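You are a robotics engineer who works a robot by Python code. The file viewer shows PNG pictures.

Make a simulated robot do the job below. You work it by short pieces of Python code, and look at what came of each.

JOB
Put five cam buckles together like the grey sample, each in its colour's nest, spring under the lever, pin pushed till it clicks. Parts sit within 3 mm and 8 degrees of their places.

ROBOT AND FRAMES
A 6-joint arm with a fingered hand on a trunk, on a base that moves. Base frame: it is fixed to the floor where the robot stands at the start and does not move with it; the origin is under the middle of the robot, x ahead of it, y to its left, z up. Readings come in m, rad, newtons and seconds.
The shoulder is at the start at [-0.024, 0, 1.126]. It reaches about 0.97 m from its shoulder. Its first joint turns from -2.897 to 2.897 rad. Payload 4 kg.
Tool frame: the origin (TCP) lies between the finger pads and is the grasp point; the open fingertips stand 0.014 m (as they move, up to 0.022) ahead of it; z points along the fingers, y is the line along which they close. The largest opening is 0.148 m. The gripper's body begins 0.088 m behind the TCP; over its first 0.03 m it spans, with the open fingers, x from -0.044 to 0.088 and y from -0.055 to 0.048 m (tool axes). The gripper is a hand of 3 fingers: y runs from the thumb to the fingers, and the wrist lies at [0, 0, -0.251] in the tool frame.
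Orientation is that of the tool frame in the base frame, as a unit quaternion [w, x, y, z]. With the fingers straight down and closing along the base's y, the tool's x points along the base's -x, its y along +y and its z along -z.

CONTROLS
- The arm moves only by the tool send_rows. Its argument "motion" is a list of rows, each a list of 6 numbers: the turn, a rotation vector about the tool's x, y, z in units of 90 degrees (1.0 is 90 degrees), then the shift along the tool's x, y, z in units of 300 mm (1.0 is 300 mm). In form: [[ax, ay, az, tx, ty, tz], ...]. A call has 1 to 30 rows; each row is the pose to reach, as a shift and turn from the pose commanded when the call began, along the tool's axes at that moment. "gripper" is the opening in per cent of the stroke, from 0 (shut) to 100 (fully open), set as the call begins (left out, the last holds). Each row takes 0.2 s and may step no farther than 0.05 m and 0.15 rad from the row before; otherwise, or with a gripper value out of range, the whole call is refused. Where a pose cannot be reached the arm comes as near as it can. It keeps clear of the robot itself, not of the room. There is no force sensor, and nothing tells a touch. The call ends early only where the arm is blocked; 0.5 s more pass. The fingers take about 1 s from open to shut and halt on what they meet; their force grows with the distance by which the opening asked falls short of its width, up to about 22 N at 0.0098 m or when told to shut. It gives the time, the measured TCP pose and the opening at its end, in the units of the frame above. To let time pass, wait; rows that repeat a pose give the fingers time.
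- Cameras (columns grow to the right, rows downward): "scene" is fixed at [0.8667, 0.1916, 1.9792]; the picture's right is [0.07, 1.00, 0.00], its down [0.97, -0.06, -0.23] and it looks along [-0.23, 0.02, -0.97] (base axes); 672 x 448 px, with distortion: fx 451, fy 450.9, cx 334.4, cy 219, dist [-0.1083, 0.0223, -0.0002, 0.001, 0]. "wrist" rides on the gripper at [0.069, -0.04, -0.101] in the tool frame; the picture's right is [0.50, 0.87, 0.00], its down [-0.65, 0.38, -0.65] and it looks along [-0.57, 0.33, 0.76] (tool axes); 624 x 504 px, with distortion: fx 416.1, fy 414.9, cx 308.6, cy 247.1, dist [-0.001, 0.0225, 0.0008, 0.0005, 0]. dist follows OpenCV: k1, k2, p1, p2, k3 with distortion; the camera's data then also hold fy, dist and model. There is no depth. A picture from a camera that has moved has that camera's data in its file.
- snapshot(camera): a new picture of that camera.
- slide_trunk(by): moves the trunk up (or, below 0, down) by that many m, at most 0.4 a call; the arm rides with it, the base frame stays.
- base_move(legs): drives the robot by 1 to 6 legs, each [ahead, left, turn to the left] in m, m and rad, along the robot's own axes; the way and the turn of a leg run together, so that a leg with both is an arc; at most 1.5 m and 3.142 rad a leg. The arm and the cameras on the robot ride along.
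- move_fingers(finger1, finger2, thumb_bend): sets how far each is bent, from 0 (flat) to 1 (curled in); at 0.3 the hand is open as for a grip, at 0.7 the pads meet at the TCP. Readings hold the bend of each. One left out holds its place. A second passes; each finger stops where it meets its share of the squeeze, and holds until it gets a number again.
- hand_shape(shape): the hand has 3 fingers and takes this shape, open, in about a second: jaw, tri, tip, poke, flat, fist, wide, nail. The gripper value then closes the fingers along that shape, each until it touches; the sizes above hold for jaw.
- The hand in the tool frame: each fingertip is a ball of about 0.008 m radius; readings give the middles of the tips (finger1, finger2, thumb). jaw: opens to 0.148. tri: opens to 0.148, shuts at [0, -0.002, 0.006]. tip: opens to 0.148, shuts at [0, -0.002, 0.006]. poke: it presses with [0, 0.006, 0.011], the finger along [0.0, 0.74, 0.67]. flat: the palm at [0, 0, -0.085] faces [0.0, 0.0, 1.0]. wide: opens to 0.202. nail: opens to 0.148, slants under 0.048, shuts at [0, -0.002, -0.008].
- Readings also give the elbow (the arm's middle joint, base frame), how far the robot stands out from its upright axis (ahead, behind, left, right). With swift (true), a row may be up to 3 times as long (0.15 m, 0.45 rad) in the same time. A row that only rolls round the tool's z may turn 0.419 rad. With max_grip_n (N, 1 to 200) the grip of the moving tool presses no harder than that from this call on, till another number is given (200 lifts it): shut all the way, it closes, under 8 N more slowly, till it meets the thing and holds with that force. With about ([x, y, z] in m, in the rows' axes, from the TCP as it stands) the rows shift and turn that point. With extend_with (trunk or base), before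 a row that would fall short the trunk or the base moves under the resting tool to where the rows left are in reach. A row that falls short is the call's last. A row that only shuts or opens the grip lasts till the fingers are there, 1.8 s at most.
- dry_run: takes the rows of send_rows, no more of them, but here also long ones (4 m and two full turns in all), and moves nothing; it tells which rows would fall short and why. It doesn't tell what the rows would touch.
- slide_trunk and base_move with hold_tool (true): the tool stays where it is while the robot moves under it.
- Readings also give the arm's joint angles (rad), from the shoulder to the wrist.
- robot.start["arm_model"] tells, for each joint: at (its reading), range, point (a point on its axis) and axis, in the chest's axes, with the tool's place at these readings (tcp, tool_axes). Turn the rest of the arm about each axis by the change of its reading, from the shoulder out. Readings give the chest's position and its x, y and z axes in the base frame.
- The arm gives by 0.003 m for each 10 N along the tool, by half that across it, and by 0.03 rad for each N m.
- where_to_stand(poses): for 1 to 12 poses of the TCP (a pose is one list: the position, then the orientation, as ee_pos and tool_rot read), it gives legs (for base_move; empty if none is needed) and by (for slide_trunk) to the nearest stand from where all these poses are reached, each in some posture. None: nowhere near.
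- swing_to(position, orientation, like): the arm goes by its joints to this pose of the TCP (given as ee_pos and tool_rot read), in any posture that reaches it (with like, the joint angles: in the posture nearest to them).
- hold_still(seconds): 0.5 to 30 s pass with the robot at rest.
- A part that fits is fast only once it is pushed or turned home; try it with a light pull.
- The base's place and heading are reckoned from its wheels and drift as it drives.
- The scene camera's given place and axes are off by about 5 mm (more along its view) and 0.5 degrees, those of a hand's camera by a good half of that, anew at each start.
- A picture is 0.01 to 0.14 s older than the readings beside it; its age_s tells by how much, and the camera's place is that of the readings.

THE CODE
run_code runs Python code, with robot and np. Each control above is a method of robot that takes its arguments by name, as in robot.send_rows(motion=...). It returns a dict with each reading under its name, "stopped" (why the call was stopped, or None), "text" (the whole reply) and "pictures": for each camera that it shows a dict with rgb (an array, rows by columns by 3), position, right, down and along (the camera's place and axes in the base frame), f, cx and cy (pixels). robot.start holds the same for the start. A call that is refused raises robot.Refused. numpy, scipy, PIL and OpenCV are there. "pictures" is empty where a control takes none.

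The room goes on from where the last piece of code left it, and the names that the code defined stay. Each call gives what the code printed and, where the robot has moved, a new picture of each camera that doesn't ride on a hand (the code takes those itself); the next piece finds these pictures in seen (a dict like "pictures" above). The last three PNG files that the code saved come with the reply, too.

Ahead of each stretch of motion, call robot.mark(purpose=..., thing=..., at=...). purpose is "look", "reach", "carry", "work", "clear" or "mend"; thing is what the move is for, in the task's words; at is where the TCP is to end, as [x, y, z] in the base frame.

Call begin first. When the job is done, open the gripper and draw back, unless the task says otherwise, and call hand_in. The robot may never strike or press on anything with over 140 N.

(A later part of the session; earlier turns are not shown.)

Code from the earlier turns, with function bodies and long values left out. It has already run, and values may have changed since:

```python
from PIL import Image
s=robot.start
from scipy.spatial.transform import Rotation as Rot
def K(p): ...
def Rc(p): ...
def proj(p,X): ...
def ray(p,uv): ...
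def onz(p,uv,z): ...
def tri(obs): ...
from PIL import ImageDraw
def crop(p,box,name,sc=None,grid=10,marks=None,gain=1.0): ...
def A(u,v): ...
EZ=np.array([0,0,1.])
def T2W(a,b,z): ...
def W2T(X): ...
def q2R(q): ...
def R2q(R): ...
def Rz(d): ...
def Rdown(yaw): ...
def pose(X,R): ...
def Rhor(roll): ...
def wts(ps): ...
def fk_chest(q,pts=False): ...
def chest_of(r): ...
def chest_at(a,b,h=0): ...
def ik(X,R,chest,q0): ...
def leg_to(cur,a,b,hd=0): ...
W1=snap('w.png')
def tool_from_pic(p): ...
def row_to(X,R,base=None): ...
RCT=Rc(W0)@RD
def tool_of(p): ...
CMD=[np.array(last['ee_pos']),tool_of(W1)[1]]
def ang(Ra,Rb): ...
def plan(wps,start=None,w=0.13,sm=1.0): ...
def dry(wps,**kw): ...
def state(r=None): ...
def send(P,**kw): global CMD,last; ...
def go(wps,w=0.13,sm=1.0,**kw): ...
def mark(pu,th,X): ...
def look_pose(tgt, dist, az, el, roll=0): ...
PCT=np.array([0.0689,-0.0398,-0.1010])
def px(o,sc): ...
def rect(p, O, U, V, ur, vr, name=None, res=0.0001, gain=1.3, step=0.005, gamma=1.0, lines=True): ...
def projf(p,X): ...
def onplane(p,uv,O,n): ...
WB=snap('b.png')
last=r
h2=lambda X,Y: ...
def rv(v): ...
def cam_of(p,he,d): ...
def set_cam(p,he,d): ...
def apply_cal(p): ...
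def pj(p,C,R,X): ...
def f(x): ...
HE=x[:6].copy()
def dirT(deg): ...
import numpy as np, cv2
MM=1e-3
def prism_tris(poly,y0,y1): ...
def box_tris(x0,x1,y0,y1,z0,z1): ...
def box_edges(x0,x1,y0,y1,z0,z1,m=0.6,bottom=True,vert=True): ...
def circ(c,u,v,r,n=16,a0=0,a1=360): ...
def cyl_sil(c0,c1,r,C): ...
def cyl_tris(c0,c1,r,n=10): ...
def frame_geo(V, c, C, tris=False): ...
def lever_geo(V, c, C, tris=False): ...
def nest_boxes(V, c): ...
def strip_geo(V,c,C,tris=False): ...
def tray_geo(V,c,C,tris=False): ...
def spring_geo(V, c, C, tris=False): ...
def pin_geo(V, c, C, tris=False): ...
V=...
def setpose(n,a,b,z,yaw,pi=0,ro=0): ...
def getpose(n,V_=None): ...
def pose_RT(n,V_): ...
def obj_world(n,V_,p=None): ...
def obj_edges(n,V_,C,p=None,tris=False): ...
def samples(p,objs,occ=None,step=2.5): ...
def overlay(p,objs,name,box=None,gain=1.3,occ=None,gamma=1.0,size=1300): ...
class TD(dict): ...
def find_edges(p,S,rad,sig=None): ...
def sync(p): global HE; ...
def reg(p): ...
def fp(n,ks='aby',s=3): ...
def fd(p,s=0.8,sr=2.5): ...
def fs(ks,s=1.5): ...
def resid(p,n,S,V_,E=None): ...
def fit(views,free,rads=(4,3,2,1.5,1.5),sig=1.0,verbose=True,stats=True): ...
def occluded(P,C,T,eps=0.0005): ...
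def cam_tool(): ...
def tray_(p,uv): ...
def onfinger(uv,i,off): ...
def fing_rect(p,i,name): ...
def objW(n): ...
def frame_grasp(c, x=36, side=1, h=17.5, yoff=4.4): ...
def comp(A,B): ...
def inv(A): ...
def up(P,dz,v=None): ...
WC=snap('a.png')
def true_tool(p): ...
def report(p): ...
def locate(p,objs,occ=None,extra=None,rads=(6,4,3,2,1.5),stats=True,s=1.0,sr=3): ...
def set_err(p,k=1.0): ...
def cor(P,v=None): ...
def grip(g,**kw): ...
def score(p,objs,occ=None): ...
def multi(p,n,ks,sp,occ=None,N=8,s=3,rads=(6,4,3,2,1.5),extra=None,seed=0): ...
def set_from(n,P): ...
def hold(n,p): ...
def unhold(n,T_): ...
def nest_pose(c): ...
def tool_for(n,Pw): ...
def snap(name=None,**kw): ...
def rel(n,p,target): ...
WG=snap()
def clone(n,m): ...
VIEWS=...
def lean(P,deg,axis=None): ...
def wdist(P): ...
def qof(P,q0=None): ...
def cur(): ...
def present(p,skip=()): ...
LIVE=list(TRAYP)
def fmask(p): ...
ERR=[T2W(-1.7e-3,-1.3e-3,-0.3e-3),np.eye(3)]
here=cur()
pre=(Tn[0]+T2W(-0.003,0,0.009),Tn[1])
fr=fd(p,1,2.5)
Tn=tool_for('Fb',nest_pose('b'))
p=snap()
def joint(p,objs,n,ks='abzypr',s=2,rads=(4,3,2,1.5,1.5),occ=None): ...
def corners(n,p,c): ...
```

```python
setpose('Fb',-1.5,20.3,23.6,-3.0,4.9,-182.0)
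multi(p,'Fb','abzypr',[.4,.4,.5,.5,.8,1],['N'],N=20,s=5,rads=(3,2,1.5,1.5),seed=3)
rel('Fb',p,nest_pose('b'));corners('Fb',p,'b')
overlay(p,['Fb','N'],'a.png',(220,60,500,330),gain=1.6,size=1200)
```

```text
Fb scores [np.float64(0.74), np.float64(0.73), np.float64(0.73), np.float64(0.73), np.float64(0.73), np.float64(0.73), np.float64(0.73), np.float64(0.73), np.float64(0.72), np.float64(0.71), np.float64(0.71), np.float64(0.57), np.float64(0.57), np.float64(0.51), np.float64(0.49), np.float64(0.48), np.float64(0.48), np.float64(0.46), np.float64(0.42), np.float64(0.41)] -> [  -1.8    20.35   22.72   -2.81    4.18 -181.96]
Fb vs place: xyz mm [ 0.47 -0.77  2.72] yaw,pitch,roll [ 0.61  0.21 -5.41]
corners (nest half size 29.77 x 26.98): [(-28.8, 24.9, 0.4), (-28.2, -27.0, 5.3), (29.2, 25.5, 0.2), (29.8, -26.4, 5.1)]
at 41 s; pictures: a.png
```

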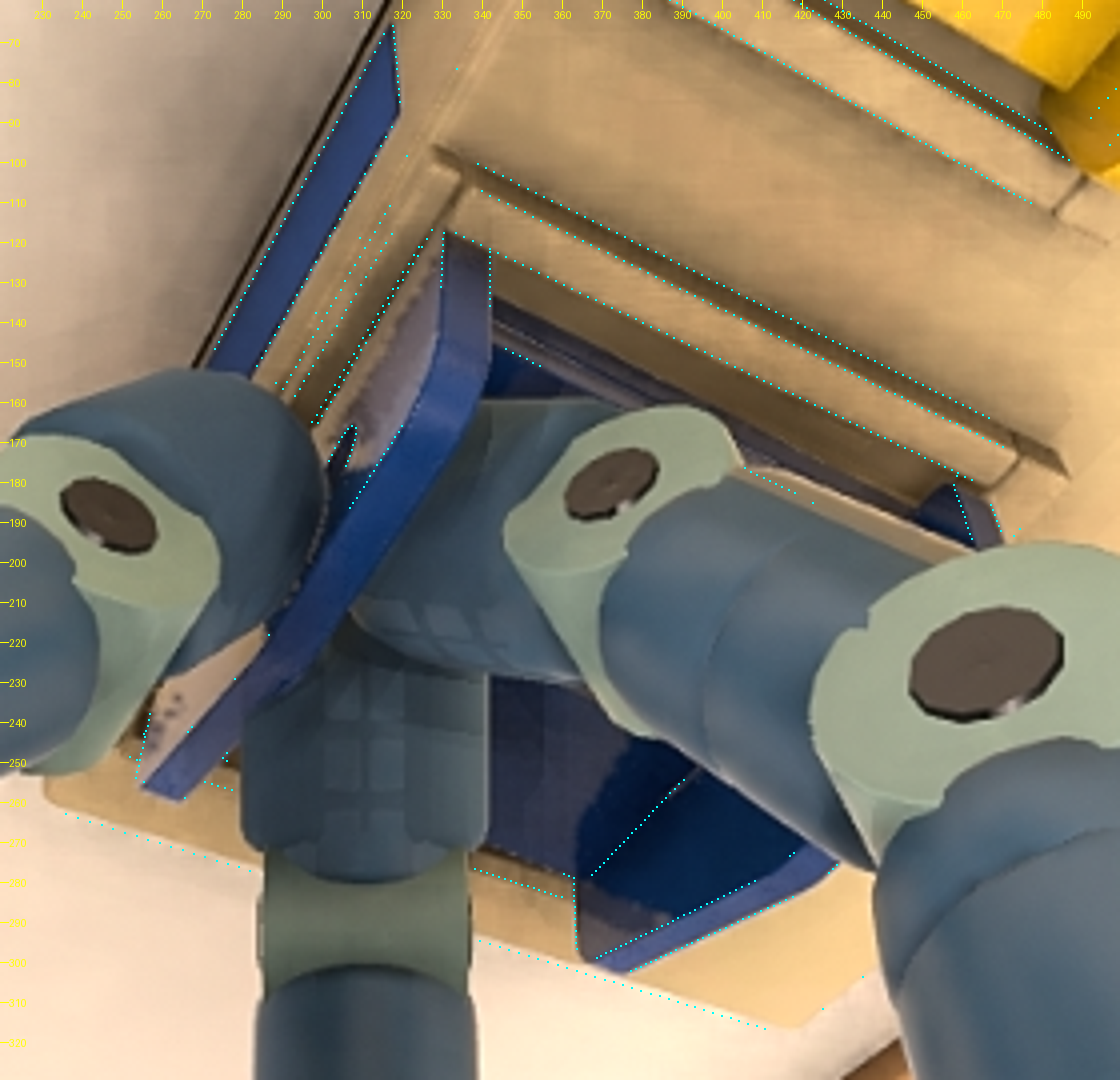

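```python
set_err(p)
def nest_off(c,x=0,y=0,z=0,yaw=0,pi=0,ro=0):
    return comp(nest_pose(c),(np.array([x,y,z])*MM,Rot.from_euler('ZYX',[yaw,pi,ro],degrees=True).as_matrix()))
Ta=tool_for('Fb',nest_off('b',-0.2,0.1,3.0,-0.1,0,-5.4));Tn=tool_for('Fb',nest_off('b',-0.1,0.1,0.2))
mark('mend','blue buckle frame',Tn[0])
send([cor(Ta),cor(Ta)]+plan([cor(Tn,0.001)],start=cor(Ta),w=0.035,sm=0))
p=snap()
locate(p,['N','T','Fy'],['Fb'],stats=False)
multi(p,'Fb','abzypr',[.4,.4,.7,.5,.8,2],['N'],N=16,s=5,rads=(4,3,2,1.5,1.5),seed=3)
rel('Fb',p,nest_pose('b'));corners('Fb',p,'b')
overlay(p,['Fb','N'],'a.png',(220,60,500,330),gain=1.6,size=900)
```

```text
t 42.5 T [ 0.5849 -0.0959  0.9119] err mm [-0.7 -1.6 -0.1] rot err 0.0066 gap 0.0029 bend [0.71, 0.7, 0.68] q [0.101, 0.291, 0.0, 2.25, -0.143, 0.489, 0.026] stop None
pic 15 6 tool [ 0.5849 -0.0959  0.9124]
d15 0=-1.53(0.05) 1=0.16(0.04) 2=0.73(0.11) 3=2.55(0.95) 4=-1.22(1.05) 5=-0.45(0.73)
true-cmd mm [-2.26 -1.2   1.18] rot(table axes) mrad [-3.3 -1.4 -1.9] | true-cam [-1.45  0.51  0.73] | true-read [-1.52  0.45  1.24]
Fb scores [np.float64(0.82), np.float64(0.82), np.float64(0.5), np.float64(0.48), np.float64(0.46), np.float64(0.46), np.float64(0.43), np.float64(0.43), np.float64(0.34), np.float64(0.34), np.float64(0.33), np.float64(0.33), np.float64(0.32), np.float64(0.3), np.float64(0.28), np.float64(0.25)] -> [  -1.44   20.73   20.56   -3.43    4.38 -186.51]
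Fb vs place: xyz mm [ 0.47 -0.66  3.01] yaw,pitch,roll [ 0.41  0.01 -4.76]
corners (nest half size 29.77 x 26.98): [(-28.7, 25.1, 0.9), (-28.3, -26.8, 5.2), (29.3, 25.5, 0.8), (29.7, -26.4, 5.2)]
at 42 s; pictures: scene, a.png
```

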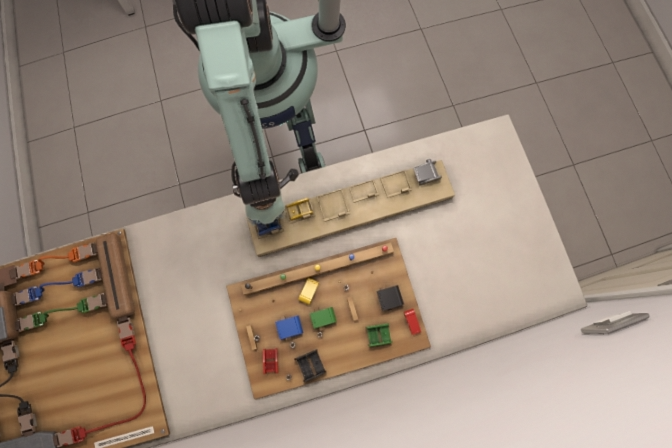

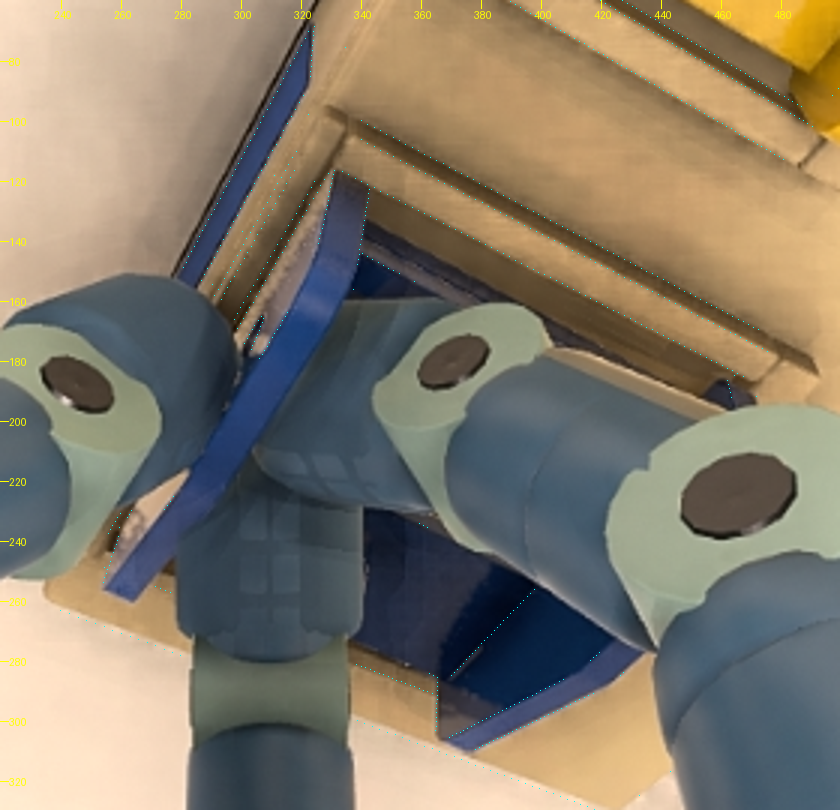

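```python
Rn=nest_pose('b')[1]
go([(CMD[0]+Rn@np.array([-1.1,2.0,-0.5])*MM,Rz(-0.4)@CMD[1],0.001)],sm=0)
p=snap()
locate(p,['N','T','Fy'],['Fb'],stats=False)
def place_fit(n,p,c,occ=('N',),N=10):
    # try the last in-hand pose and the seated pose
    res=[]
    for i in range(2):
        if i: set_from(n,comp(inv(true_tool(p)),nest_pose(c)))
        multi(p,n,'abzypr',[.4,.4,.7,.5,.8,1.5],list(occ),N=N,s=5,rads=(4,3,2,1.5,1.5),seed=3+i);res.append((score(p,[n],list(occ)),getpose(n)))
    res.sort(key=lambda r:-r[0]);setpose(n,*res[0][1]);rel(n,p,nest_pose(c));corners(n,p,c)
place_fit('Fb',p,'b')
overlay(p,['Fb','N'],'a.png',(220,60,500,330),gain=1.6,size=900)
```

```text
t 43.5 T [ 0.5835 -0.0956  0.9108] err mm [-0.2 -0.3 -0.7] rot err 0.009 gap 0.0026 bend [0.71, 0.7, 0.68] q [0.105, 0.29, 0.0, 2.255, -0.143, 0.482, 0.023] stop None
pic 16 6 tool [ 0.5833 -0.0968  0.911 ]
d16 0=-0.98(0.05) 1=0.45(0.04) 2=1.57(0.11) 3=1.66(1.01) 4=-1.62(1.07) 5=0.10(0.74)
true-cmd mm [-1.23 -0.77  1.11] rot(table axes) mrad [-2.6 -4.7  5.5] | true-cam [-0.85  0.67  1.57] | true-read [-1.   -0.49  1.77]
Fb scores [np.float64(0.79), np.float64(0.79), np.float64(0.79), np.float64(0.79), np.float64(0.74), np.float64(0.72), np.float64(0.65), np.float64(0.63), np.float64(0.5), np.float64(0.44)] -> [  -1.04   21.37   20.26   -3.71    4.33 -186.97]
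Fb scores [np.float64(0.54), np.float64(0.44), np.float64(0.44), np.float64(0.41), np.float64(0.41), np.float64(0.41), np.float64(0.35), np.float64(0.35), np.float64(0.32), np.float64(0.3)] -> [ -0.75  21.41  23.89  -3.92   3.57 175.46]
Fb vs place: xyz mm [ 0.2  -0.42  2.76] yaw,pitch,roll [ 0.72  0.02 -5.39]
corners (nest half size 29.77 x 26.98): [(-29.1, 25.1, 0.3), (-28.5, -26.7, 5.2), (28.9, 25.9, 0.3), (29.5, -26.0, 5.2)]
at 44 s; pictures: scene, a.png
```

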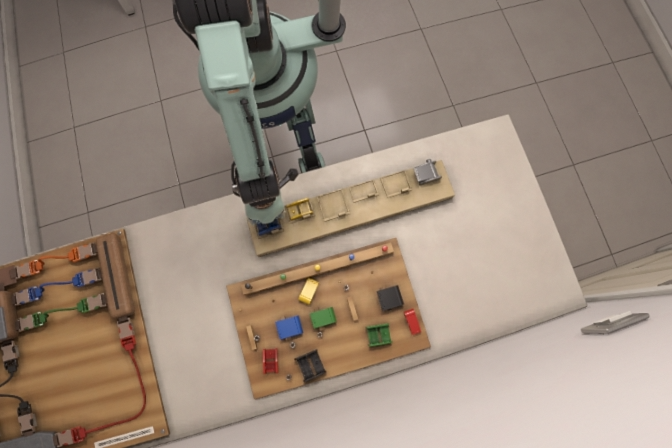

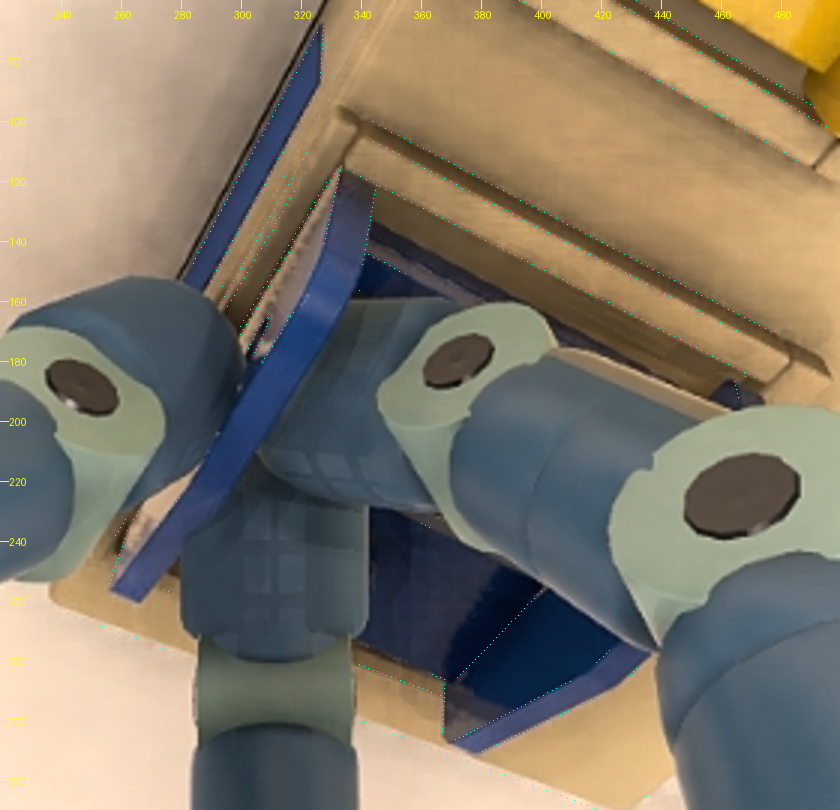

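```python
ERR=[T2W(-2.2e-3,-1.3e-3,0.4e-3),np.eye(3)]
Ta=tool_for('Fb',nest_off('b',0,0.2,8.0,0.5,0,-5.0));Tb=tool_for('Fb',nest_off('b',0,0.3,7.5,0,0,-1.0))
go([cor(Ta,0.004),cor(Tb,0.004)],w=0.05,sm=0.5)
p=snap()
locate(p,['N','T','Fy'],['Fb'],stats=False)
multi(p,'Fb','abzypr',[.5,.5,.7,.7,.8,2.5],['N'],N=16,s=5,rads=(4,3,2,1.5,1.5),seed=3)
joint(p,['N','T','Fy'],'Fb',rads=(2,1.5,1.5));rel('Fb',p,nest_pose('b'));corners('Fb',p,'b')
overlay(p,['Fb','N'],'a.png',(220,40,520,330),gain=1.6,size=1200)
```

```text
t 44.7 T [ 0.5836 -0.0951  0.916 ] err mm [-2.  -0.4 -2.4] rot err 0.0048 gap 0.0038 bend [0.71, 0.7, 0.68] q [0.096, 0.311, 0.0, 2.19, -0.138, 0.604, 0.035] stop None
pic 17 6 tool [ 0.5835 -0.0966  0.918 ]
d17 0=-0.45(0.05) 1=0.24(0.05) 2=0.52(0.12) 3=-0.40(1.12) 4=-1.31(1.34) 5=1.72(0.82)
true-cmd mm [-2.5  -1.54  0.08] rot(table axes) mrad [-2.3 -0.7 -4.8] | true-cam [-0.38  0.33  0.52] | true-read [-0.46 -1.15  2.51]
Fb scores [np.float64(0.56), np.float64(0.52), np.float64(0.46), np.float64(0.44), np.float64(0.42), np.float64(0.34), np.float64(0.33), np.float64(0.32), np.float64(0.32), np.float64(0.31), np.float64(0.31), np.float64(0.28), np.float64(0.26), np.float64(0.24), np.float64(0.21), np.float64(0.19)] -> [  -0.68   19.8    21.63   -4.15    4.09 -181.44]
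17:N n537 in0.82 r0.30; 17:T n63 in0.57 r0.56; 17:Fy n178 in0.98 r0.30; 17:Fb n195 in0.64 r0.42;
Fb a=-0.85(0.15) b=19.95(0.12) z=22.37(0.25) y=-4.19(0.10) p=3.94(0.31) r=-181.24(0.19)
d17 0=-0.46(0.05) 1=0.19(0.04) 2=0.45(0.12) 3=-0.88(1.05) 4=-0.05(1.19) 5=1.59(0.78)
true-cmd mm [-2.52 -1.58  0.  ] rot(table axes) mrad [-1.  -1.2 -4.7] | true-cam [-0.4   0.3   0.45] | true-read [-0.48 -1.19  2.44]
Fb vs place: xyz mm [-0.26  2.22  5.16] yaw,pitch,roll [0.24 0.39 4.7 ]
corners (nest half size 29.77 x 26.98): [(-29.4, 28.1, 7.5), (-29.2, -23.9, 3.2), (28.6, 28.3, 7.1), (28.8, -23.6, 2.8)]
at 45 s; pictures: scene, a.png
```

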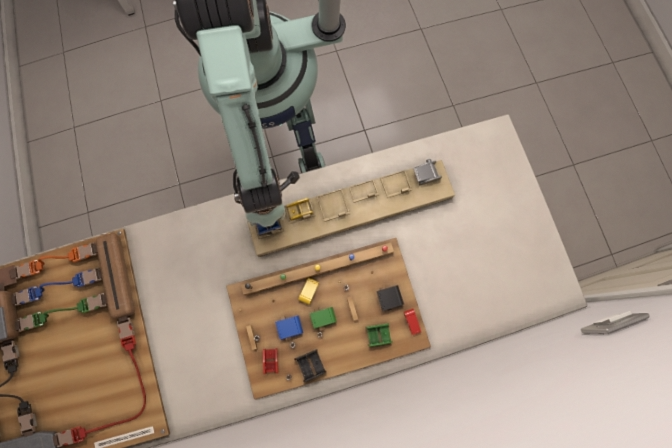

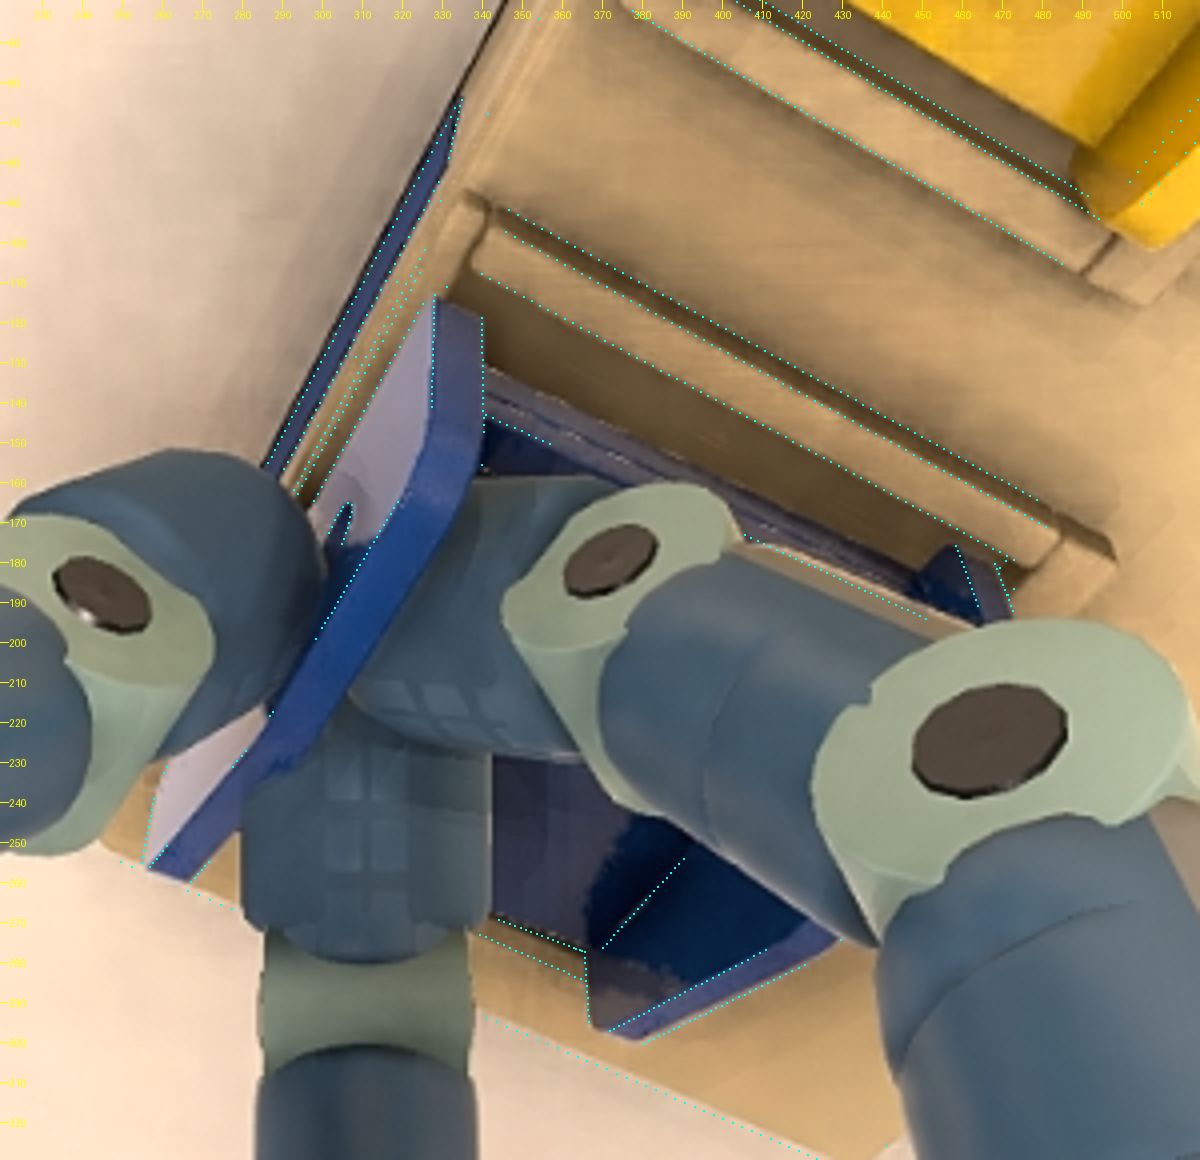

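```python
set_err(p);ERR[1]=np.eye(3)
Ta=tool_for('Fb',nest_off('b',0,0.1,4.2,0,0,4.0));Tb=tool_for('Fb',nest_off('b',0,-0.1,3.2,0,0,2.5));Tn=tool_for('Fb',nest_off('b',0,0,0.0))
go([cor(Ta,0.0015),cor(Tb,0.001),cor(Tn,0.0015)],w=0.03,sm=0.4)
p=snap()
locate(p,['N','T','Fy'],['Fb'],stats=False)
place_fit('Fb',p,'b')
overlay(p,['Fb','N'],'a.png',(220,60,500,330),gain=1.6,size=900)
```

```text
t 46.5 T [ 0.5849 -0.0957  0.9119] err mm [-1.1 -1.1  0.1] rot err 0.0042 gap 0.0038 bend [0.71, 0.7, 0.68] q [0.106, 0.291, 0.0, 2.253, -0.133, 0.478, 0.033] stop None
pic 18 6 tool [ 0.5838 -0.0964  0.9117]
d18 0=-0.03(0.05) 1=0.28(0.03) 2=0.56(0.10) 3=-0.48(0.97) 4=-0.16(1.07) 5=-0.16(0.74)
true-cmd mm [-2.11 -1.54  0.51] rot(table axes) mrad [-3.4  1.  -0.1] | true-cam [0.03 0.28 0.56] | true-read [-1.06 -0.45  0.4 ]
Fb scores [np.float64(0.74), np.float64(0.74), np.float64(0.74), np.float64(0.74), np.float64(0.74), np.float64(0.74), np.float64(0.74), np.float64(0.74), np.float64(0.73), np.float64(0.73)] -> [  -1.02   19.96   22.71   -4.29    3.41 -180.91]
Fb scores [np.float64(0.74), np.float64(0.74), np.float64(0.74), np.float64(0.74), np.float64(0.74), np.float64(0.68), np.float64(0.67), np.float64(0.67), np.float64(0.64), np.float64(0.43)] -> [ -1.01  19.96  22.71  -4.28   3.42 179.07]
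Fb vs place: xyz mm [-0.23 -0.37  0.18] yaw,pitch,roll [0.11 0.72 0.39]
corners (nest half size 29.77 x 26.98): [(-29.3, 25.6, 0.7), (-29.2, -26.5, 0.4), (28.7, 25.7, -0.0), (28.8, -26.4, -0.4)]
at 47 s; pictures: scene, a.png
```

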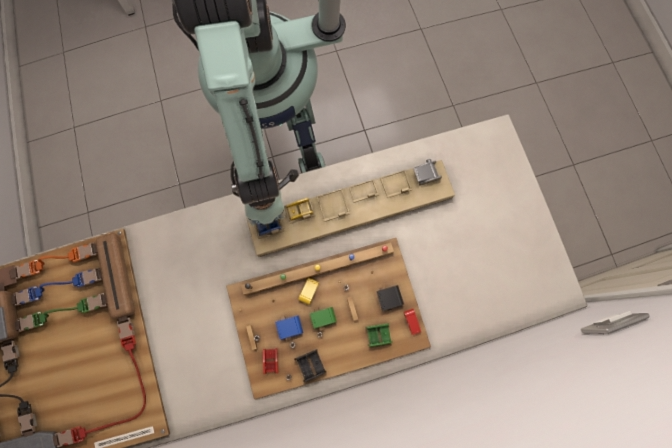

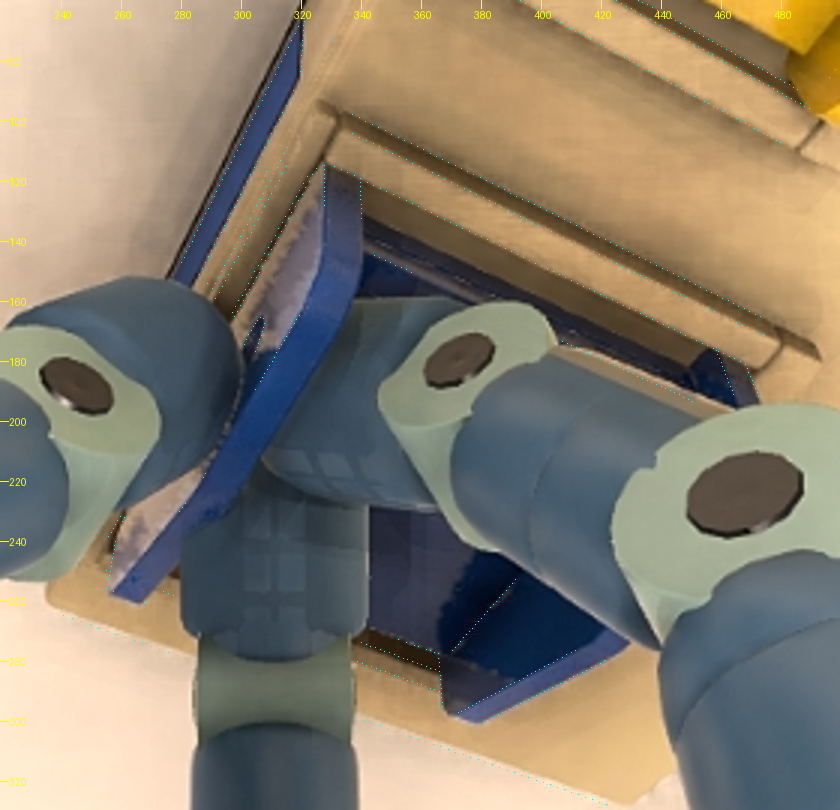

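```python
unhold('Fb',true_tool(p))
here=cur()
mark('clear','blue buckle frame',here[0]+EZ*0.04)
grip(12)
def pitch_tail(P,F,deg):
    c=P[0]+P[1][:,2]*0.006;Q=rv(-F[1][:,1]*np.radians(deg));return c+Q@(P[0]-c),Q@P[1]
F=objW('Fk');G=lean(pitch_tail(comp(F,frame_grasp('k',22,-1,16.5,4.4)),F,7),5,F[1][:,0])
tips=np.array([[.866,.5],[-.866,.5],[0,-1]])*0.0168
print([(comp(inv(F),G)[0]+comp(inv(F),G)[1]@np.r_[t,.006])/MM+[29,0,0] for t in tips],wdist(G),qof(G))
ERR=[T2W(-2.2e-3,-1.3e-3,0.3e-3),np.eye(3)]
go([up(here,0.035,0.02)])
p=snap();locate(p,['N','T','Fy'],['Fb'],stats=False)
multi(p,'Fb','abzypr',[.5,.5,.5,1,1,1],['N'],N=4,s=3,rads=(4,3,2,1.5));corners('Fb',p,'b')
VIEWS.append((p,['N','T','Fy','Fb']))
ERR=[T2W(-1.2e-3,-2.3e-3,0.2e-3),np.eye(3)]
mark('reach','black buckle frame',G[0])
go([(T2W(0.75,-0.095,0.975),G[1]),cor((G[0]+T2W(-0.04,0,0.055),G[1])),cor(up(G,0.025),0.025)])
p=snap('a.png',sc=1)
locate(p,LIVE+['T'],stats=True)
```

```text
t 47.8 T [ 0.5848 -0.096   0.9121] err mm [-1.1 -1.4  0.3] rot err 0.0042 gap 0.0185 bend [0.67, 0.65, 0.65] q [0.106, 0.291, 0.0, 2.253, -0.131, 0.48, 0.031] stop None
[[0.0133, 0.0079, 0.0054], [-0.0137, 0.0078, 0.0059], [-0.0003, -0.0165, 0.0062]]
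[array([  7.5596, -14.082 ,  15.4658]), array([ 36.4404, -14.391 ,  18.9984]), array([ 22.    , -39.3406,  15.0358])] 0.6986 (array([ 0.01,  1.07,  0.  ,  0.74, -0.12,  1.1 , -0.11]), np.float64(0.0))
t 49.0 T [ 0.5851 -0.0964  0.947 ] err mm [-0.8 -1.9  0.2] rot err 0.0042 gap 0.0184 bend [0.65, 0.65, 0.65] q [0.108, 0.206, 0.0, 2.238, -0.11, 0.578, 0.005] stop None
pic 19 6 tool [ 0.585  -0.0957  0.9477]
d19 0=-0.92(0.06) 1=-0.94(0.07) 2=-0.11(0.13) 3=-0.26(1.01) 4=0.57(1.15) 5=-0.51(0.72)
true-cmd mm [-2.07 -1.85  0.79] rot(table axes) mrad [-0.7 -1.7 -0.3] | true-cam [-1.11 -0.7  -0.11] | true-read [-1.25  0.    0.58]
Fb scores [np.float64(0.84), np.float64(0.83), np.float64(0.83), np.float64(0.68)] -> [ 603.28 -100.16  889.38   90.25   -0.02    0.03]
corners (nest half size 29.77 x 26.98): [(-29.2, 25.7, 0.2), (-29.4, -26.5, 0.1), (28.8, 25.5, 0.2), (28.6, -26.6, 0.2)]
t 51.9 T [ 0.9394 -0.0876  0.914 ] err mm [-1.  -0.1 -0.2] rot err 0.0021 gap 0.0183 bend [0.65, 0.65, 0.65] q [0.01, 1.035, 0.0, 0.738, -0.117, 1.134, -0.115] stop None
pic 20 6 tool [ 0.9398 -0.0883  0.9158]
20:Fr n163 in0.95 r0.28; 20:Fk n320 in0.90 r0.33; 20:Lb n110 in0.80 r0.39; 20:S1 n19 in0.53 r0.61; 20:S2 n36 in0.81 r0.40; 20:T n90 in0.76 r0.36;
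d20 0=-0.39(0.06) 1=-0.28(0.06) 2=-0.45(0.09) 3=1.49(0.98) 4=0.73(0.86) 5=0.40(0.57)
true-cmd mm [-1.03 -0.99  1.15] rot(table axes) mrad [2.  3.5 1.1] | true-cam [-0.44 -0.18 -0.45] | true-read [ 0.01 -0.89  1.3 ]
at 52 s; pictures: scene, a.png
```

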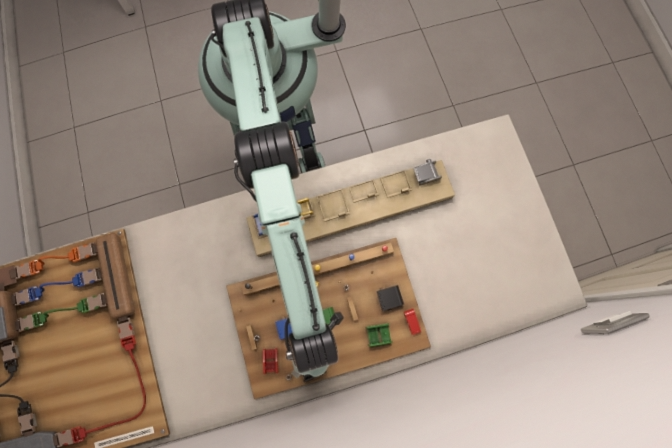

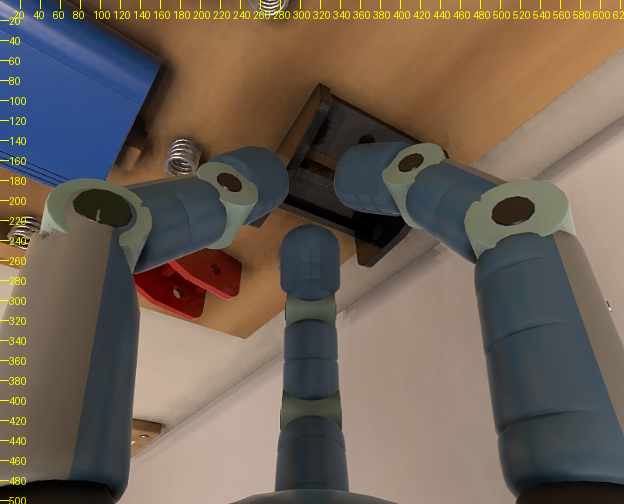

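```python
set_err(p);ERR[1]=np.eye(3)
G=up(G,-0.0012)
go([cor(G,0.012)])
grip(0,max_grip_n=12)
p=snap()
locate(p,[n for n in LIVE if n!='Fk']+['T'],['Fk'])
clone('Fk','Fk0')
multi(p,'Fk','abzypr',1.0,['T'],N=12)
overlay(p,['Fk'],'a.png',(210,90,470,330),gain=1.8,gamma=0.7,size=900)
```

```text
t 53.2 T [ 0.9399 -0.0891  0.8879] err mm [-0.4 -0.2  0.9] rot err 0.0041 gap 0.0183 bend [0.65, 0.65, 0.65] q [0.014, 1.068, 0.0, 0.747, -0.119, 1.089, -0.112] stop None
t 54.1 T [ 0.9398 -0.0891  0.8879] err mm [-0.4 -0.3  0.9] rot err 0.0041 gap 0.0102 bend [0.7, 0.65, 0.67] q [0.014, 1.068, 0.0, 0.747, -0.119, 1.089, -0.112] stop None
[[0.0062, 0.0044, 0.0058], [-0.0153, 0.0078, 0.0069], [0.0009, -0.0136, 0.0055]]
pic 21 6 tool [ 0.9412 -0.0916  0.8905]
21:Fr n182 in0.47 r0.56; 21:Lg n14 in0.50 r0.09; 21:Lb n162 in0.34 r0.40; 21:S1 n18 in0.39 r0.57; 21:S2 n15 in0.40 r0.50; 21:S3 n26 in0.65 r0.47; 21:S5 n2 in1.00 r0.33; 21:T n65 in0.43 r0.37;
d21 0=-0.46(0.08) 1=-0.32(0.11) 2=-1.40(0.21) 3=9.38(1.35) 4=2.96(1.51) 5=1.30(0.71)
true-cmd mm [ 0.45 -3.    2.08] rot(table axes) mrad [ 3.7  7.  -3.2] | true-cam [-0.52 -0.2  -1.4 ] | true-read [ 0.87 -2.67  1.18]
Fk scores [np.float64(0.75), np.float64(0.62), np.float64(0.62), np.float64(0.62), np.float64(0.62), np.float64(0.61), np.float64(0.58), np.float64(0.51), np.float64(0.44), np.float64(0.43), np.float64(0.4), np.float64(0.32)] -> [964.35 -95.97   0.29 -83.79   0.77  -0.21]
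at 54 s; pictures: scene, a.png
```

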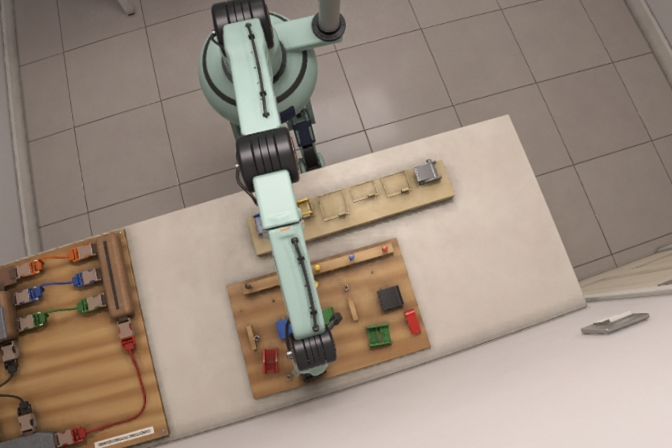

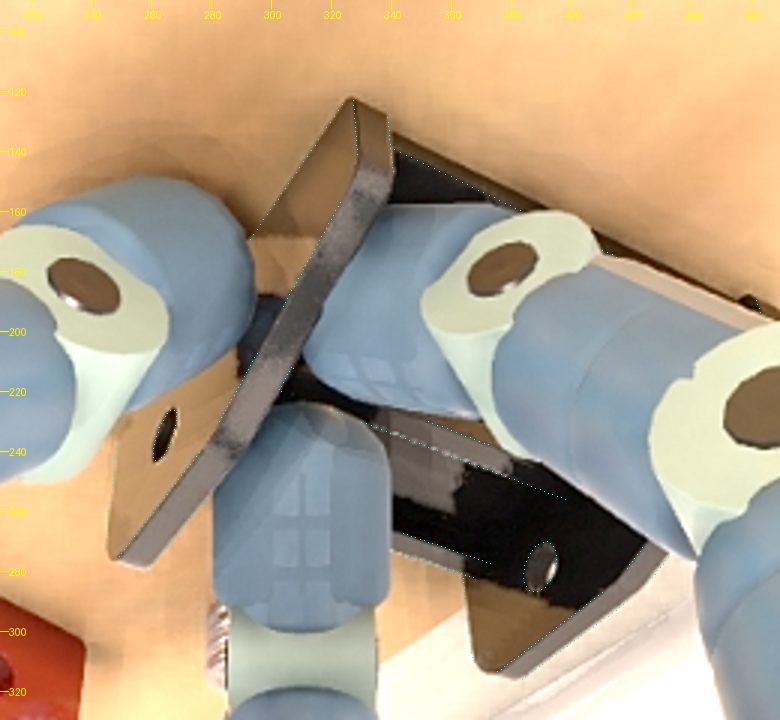

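```python
def set_d(p,X,R):
    d=np.r_[X-p['X'],Rot.from_matrix(p['R'].T@R).as_rotvec()]
    for i in range(6): V['d%d.%d'%(p['id'],i)]=float(d[i]/MM)
    sync(p)
def locate(p,objs,occ=None,extra=None,rads=(6,4,3,2,1.5),stats=True,N=4,quiet=False):
    reg(p);rng=np.random.default_rng(1);res=[]
    Xc=p['cmd'][0]+ERR[0];Rc_=ERR[1]@p['cmd'][1]
    if np.linalg.norm(Xc-p['X'])>0.006: Xc=p['X']
    dm=np.r_[0.6*(Xc-p['X']),0.2*Rot.from_matrix(p['R'].T@Rc_).as_rotvec()]/MM
    fr={'d%d.%d'%(p['id'],i):(dm[i],1.0 if i<3 else 2.0) for i in range(6)};fr.update(extra or {})
    for i in range(N):
        X=[Xc,p['X'],(Xc+p['X'])/2][i] if i<3 else Xc+rng.normal(size=3)*0.0008
        set_d(p,X,p['R']);fit([(p,objs,occ)],fr,rads=rads if i!=0 else rads[1:],verbose=False);res.append((score(p,objs,occ),true_tool(p)))
    res.sort(key=lambda r:-r[0]);set_d(p,*res[0][1]);fit([(p,objs,occ)],fr,rads=(1.5,),stats=stats,verbose=stats)
    if not quiet: print('loc scores',[round(float(r[0]),2) for r in res]);report(p)
locate(p,[n for n in LIVE if n!='Fk']+['T'],['Fk'])
clone('Fk0','Fk');multi(p,'Fk','abzypr',1.0,['T'],N=12)
def tips_in(n,p):
    P=comp(true_tool(p),pose_RT(n,V)) if n+'.held' in V else obj_world(n,V)
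    D=comp(inv(P),true_tool(p));return ((np.array(last['fingertips'])@D[1].T+D[0])/MM).round(1)
print(tips_in('Fk',p)+[29,0,0]);print(last['fingertips'],last['bend'])
```

```text
21:Fr n183 in0.97 r0.27; 21:Lg n23 in0.61 r0.48; 21:Lb n104 in0.65 r0.31; 21:S1 n18 in0.72 r0.39; 21:S2 n11 in0.36 r0.61; 21:S3 n29 in0.76 r0.40; 21:S5 n2 in1.00 r0.30; 21:T n65 in0.68 r0.40;
d21 0=-1.47(0.05) 1=0.16(0.09) 2=-1.93(0.12) 3=1.55(0.96) 4=0.64(0.86) 5=-0.82(0.50)
loc scores [0.7, 0.62, 0.58, 0.36]
true-cmd mm [-0.43 -2.3   1.55] rot(table axes) mrad [ 2.  -0.7 -0.3] | true-cam [-1.4   0.49 -1.93] | true-read [-0.01 -1.97  0.66]
Fk scores [np.float64(0.74), np.float64(0.74), np.float64(0.67), np.float64(0.67), np.float64(0.62), np.float64(0.59), np.float64(0.57), np.float64(0.53), np.float64(0.52), np.float64(0.51), np.float64(0.45), np.float64(0.38)] -> [963.65 -95.22  -0.04 -83.63   0.57   0.21]
[[ 16.7 -18.2  15.5]
 [ 38.2 -15.   17.5]
 [ 21.9 -36.2  15. ]]
[[0.0062, 0.0044, 0.0058], [-0.0153, 0.0078, 0.0069], [0.0009, -0.0136, 0.0055]] [0.7, 0.65, 0.67]
at 54 s; pictures: none, as the robot has not moved
```

```python
def tip_overlay(p,name,box,he=None,rad=0.008,size=1200):
    he=HE if he is None else he
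    C=PCT+he[:3];R=rv(he[3:])@RCT
    x0,y0,x1,y1=box;sc=max(1,int(size/max(x1-x0,y1-y0)));crop(p,box,name,sc=sc,gain=1.6);I=Image.open(name);d=ImageDraw.Draw(I)
    for T_ in p['tips']:
        v=T_-C;D=np.linalg.norm(v);v/=D;u=np.cross(v,[0,0,1.]);u/=np.linalg.norm(u);w=np.cross(v,u);t=np.linspace(0,2*np.pi,90)
        P=T_+rad*1.002*(np.cos(t)[:,None]*u+np.sin(t)[:,None]*w)
        for a,b in (pj(p,C,R,P)-[x0,y0]+.5)*sc: d.rectangle([a-1,b-1,a,b],fill=(255,0,255))
    I.save(name)
tip_overlay(WC,'a.png',(180,120,440,320));tip_overlay(WB,'b.png',(100,70,520,370))
```

```text
at 54 s; pictures: a.png, b.png
```

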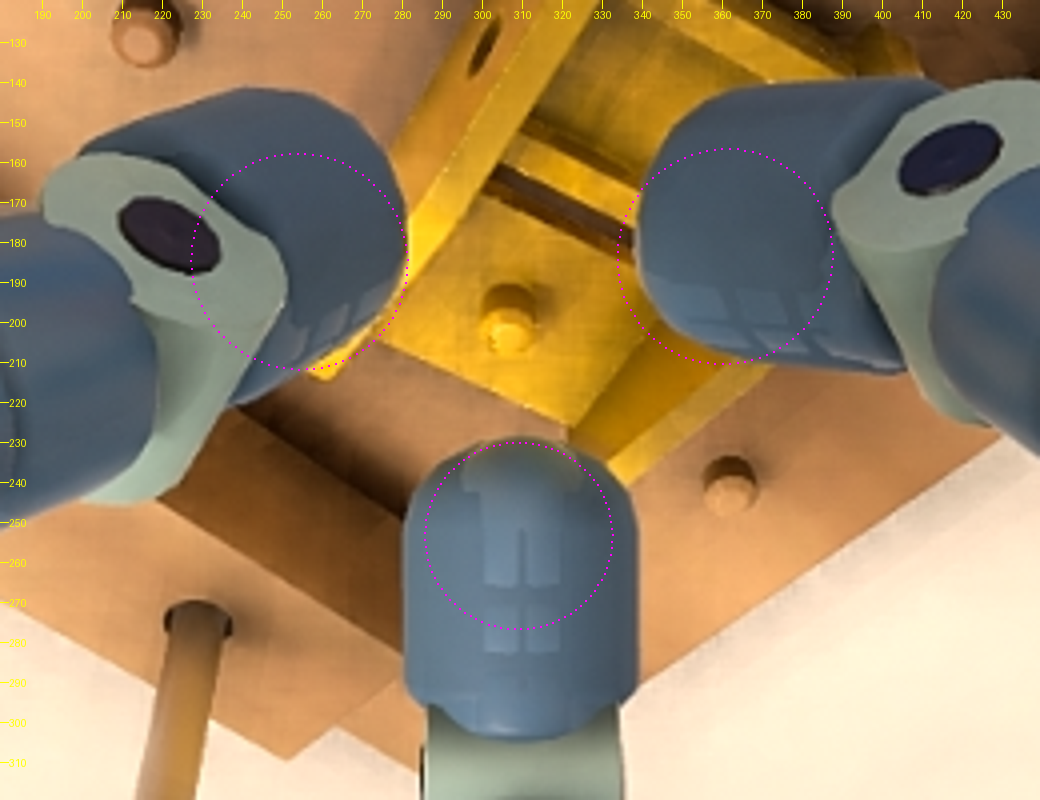

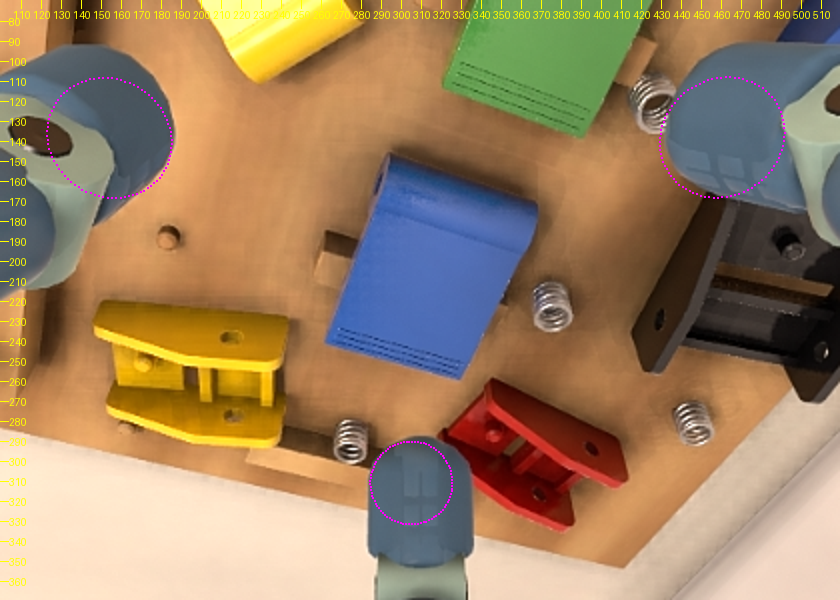

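```python
from skimage import measure
```

```text
Traceback (most recent call last):
  File "code50", line 2, in <module>
    from skimage import measure
ModuleNotFoundError: No module named 'skimage'
at 54 s; pictures: none, as the robot has not moved
```

```python
def tip_contour(p,i,radpx):
    C,R=cam_tool();c=pj(p,C,R,p['tips'][i])[0]
    im=cv2.resize(p['rgb'].astype(np.float32),None,fx=4,fy=4,interpolation=cv2.INTER_CUBIC);im=cv2.GaussianBlur(im,(0,0),2)+1
    R_,G_,B_=im[...,0],im[...,1],im[...,2]
    fing=(G_>R_*0.97)&(B_>G_*0.8)&(B_<G_*1.5)
    blue=(B_>R_*1.0)&(B_>G_*1.02)
    m=cv2.morphologyEx(fing.astype(np.uint8),cv2.MORPH_OPEN,np.ones((9,9),np.uint8))
    cs,_=cv2.findContours(m,cv2.RETR_LIST,cv2.CHAIN_APPROX_NONE);P=np.concatenate([q[:,0] for q in cs if len(q)>600])
    bl=cv2.dilate(blue.astype(np.uint8),np.ones((9,9),np.uint8))>0
    P=P[bl[P[:,1],P[:,0]]];P=(P+.5)/4-.5
    P=P[(np.linalg.norm(P-c,axis=1)<radpx)&(P[:,0]>2)&(P[:,0]<621)]
    return P[::10]
CT={}
for nm,p_ in (('A',W1),('B',WB),('C',WC),('G',WG)):
    if 'tips' not in p_: p_['tips']=np.array(s['fingertips'])
    for i in range(3): CT[nm,i]=tip_contour(p_,i,[52,30,50][i] if nm!='A' else [62,26,62][i])
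for nm,p_,f_ in (('A',W1,'a.png'),('B',WB,'b.png'),('C',WC,'c.png')):
    crop(p_,(0,0,624,400),f_,sc=2,grid=20,gain=1.4);I=Image.open(f_);d=ImageDraw.Draw(I)
    for i in range(3):
        for a,b in (CT[nm,i]+.5)*2: d.rectangle([a-1,b-1,a,b],fill=(255,0,255))
    I.save(f_)
```

```text
at 54 s; pictures: a.png, b.png, c.png
```

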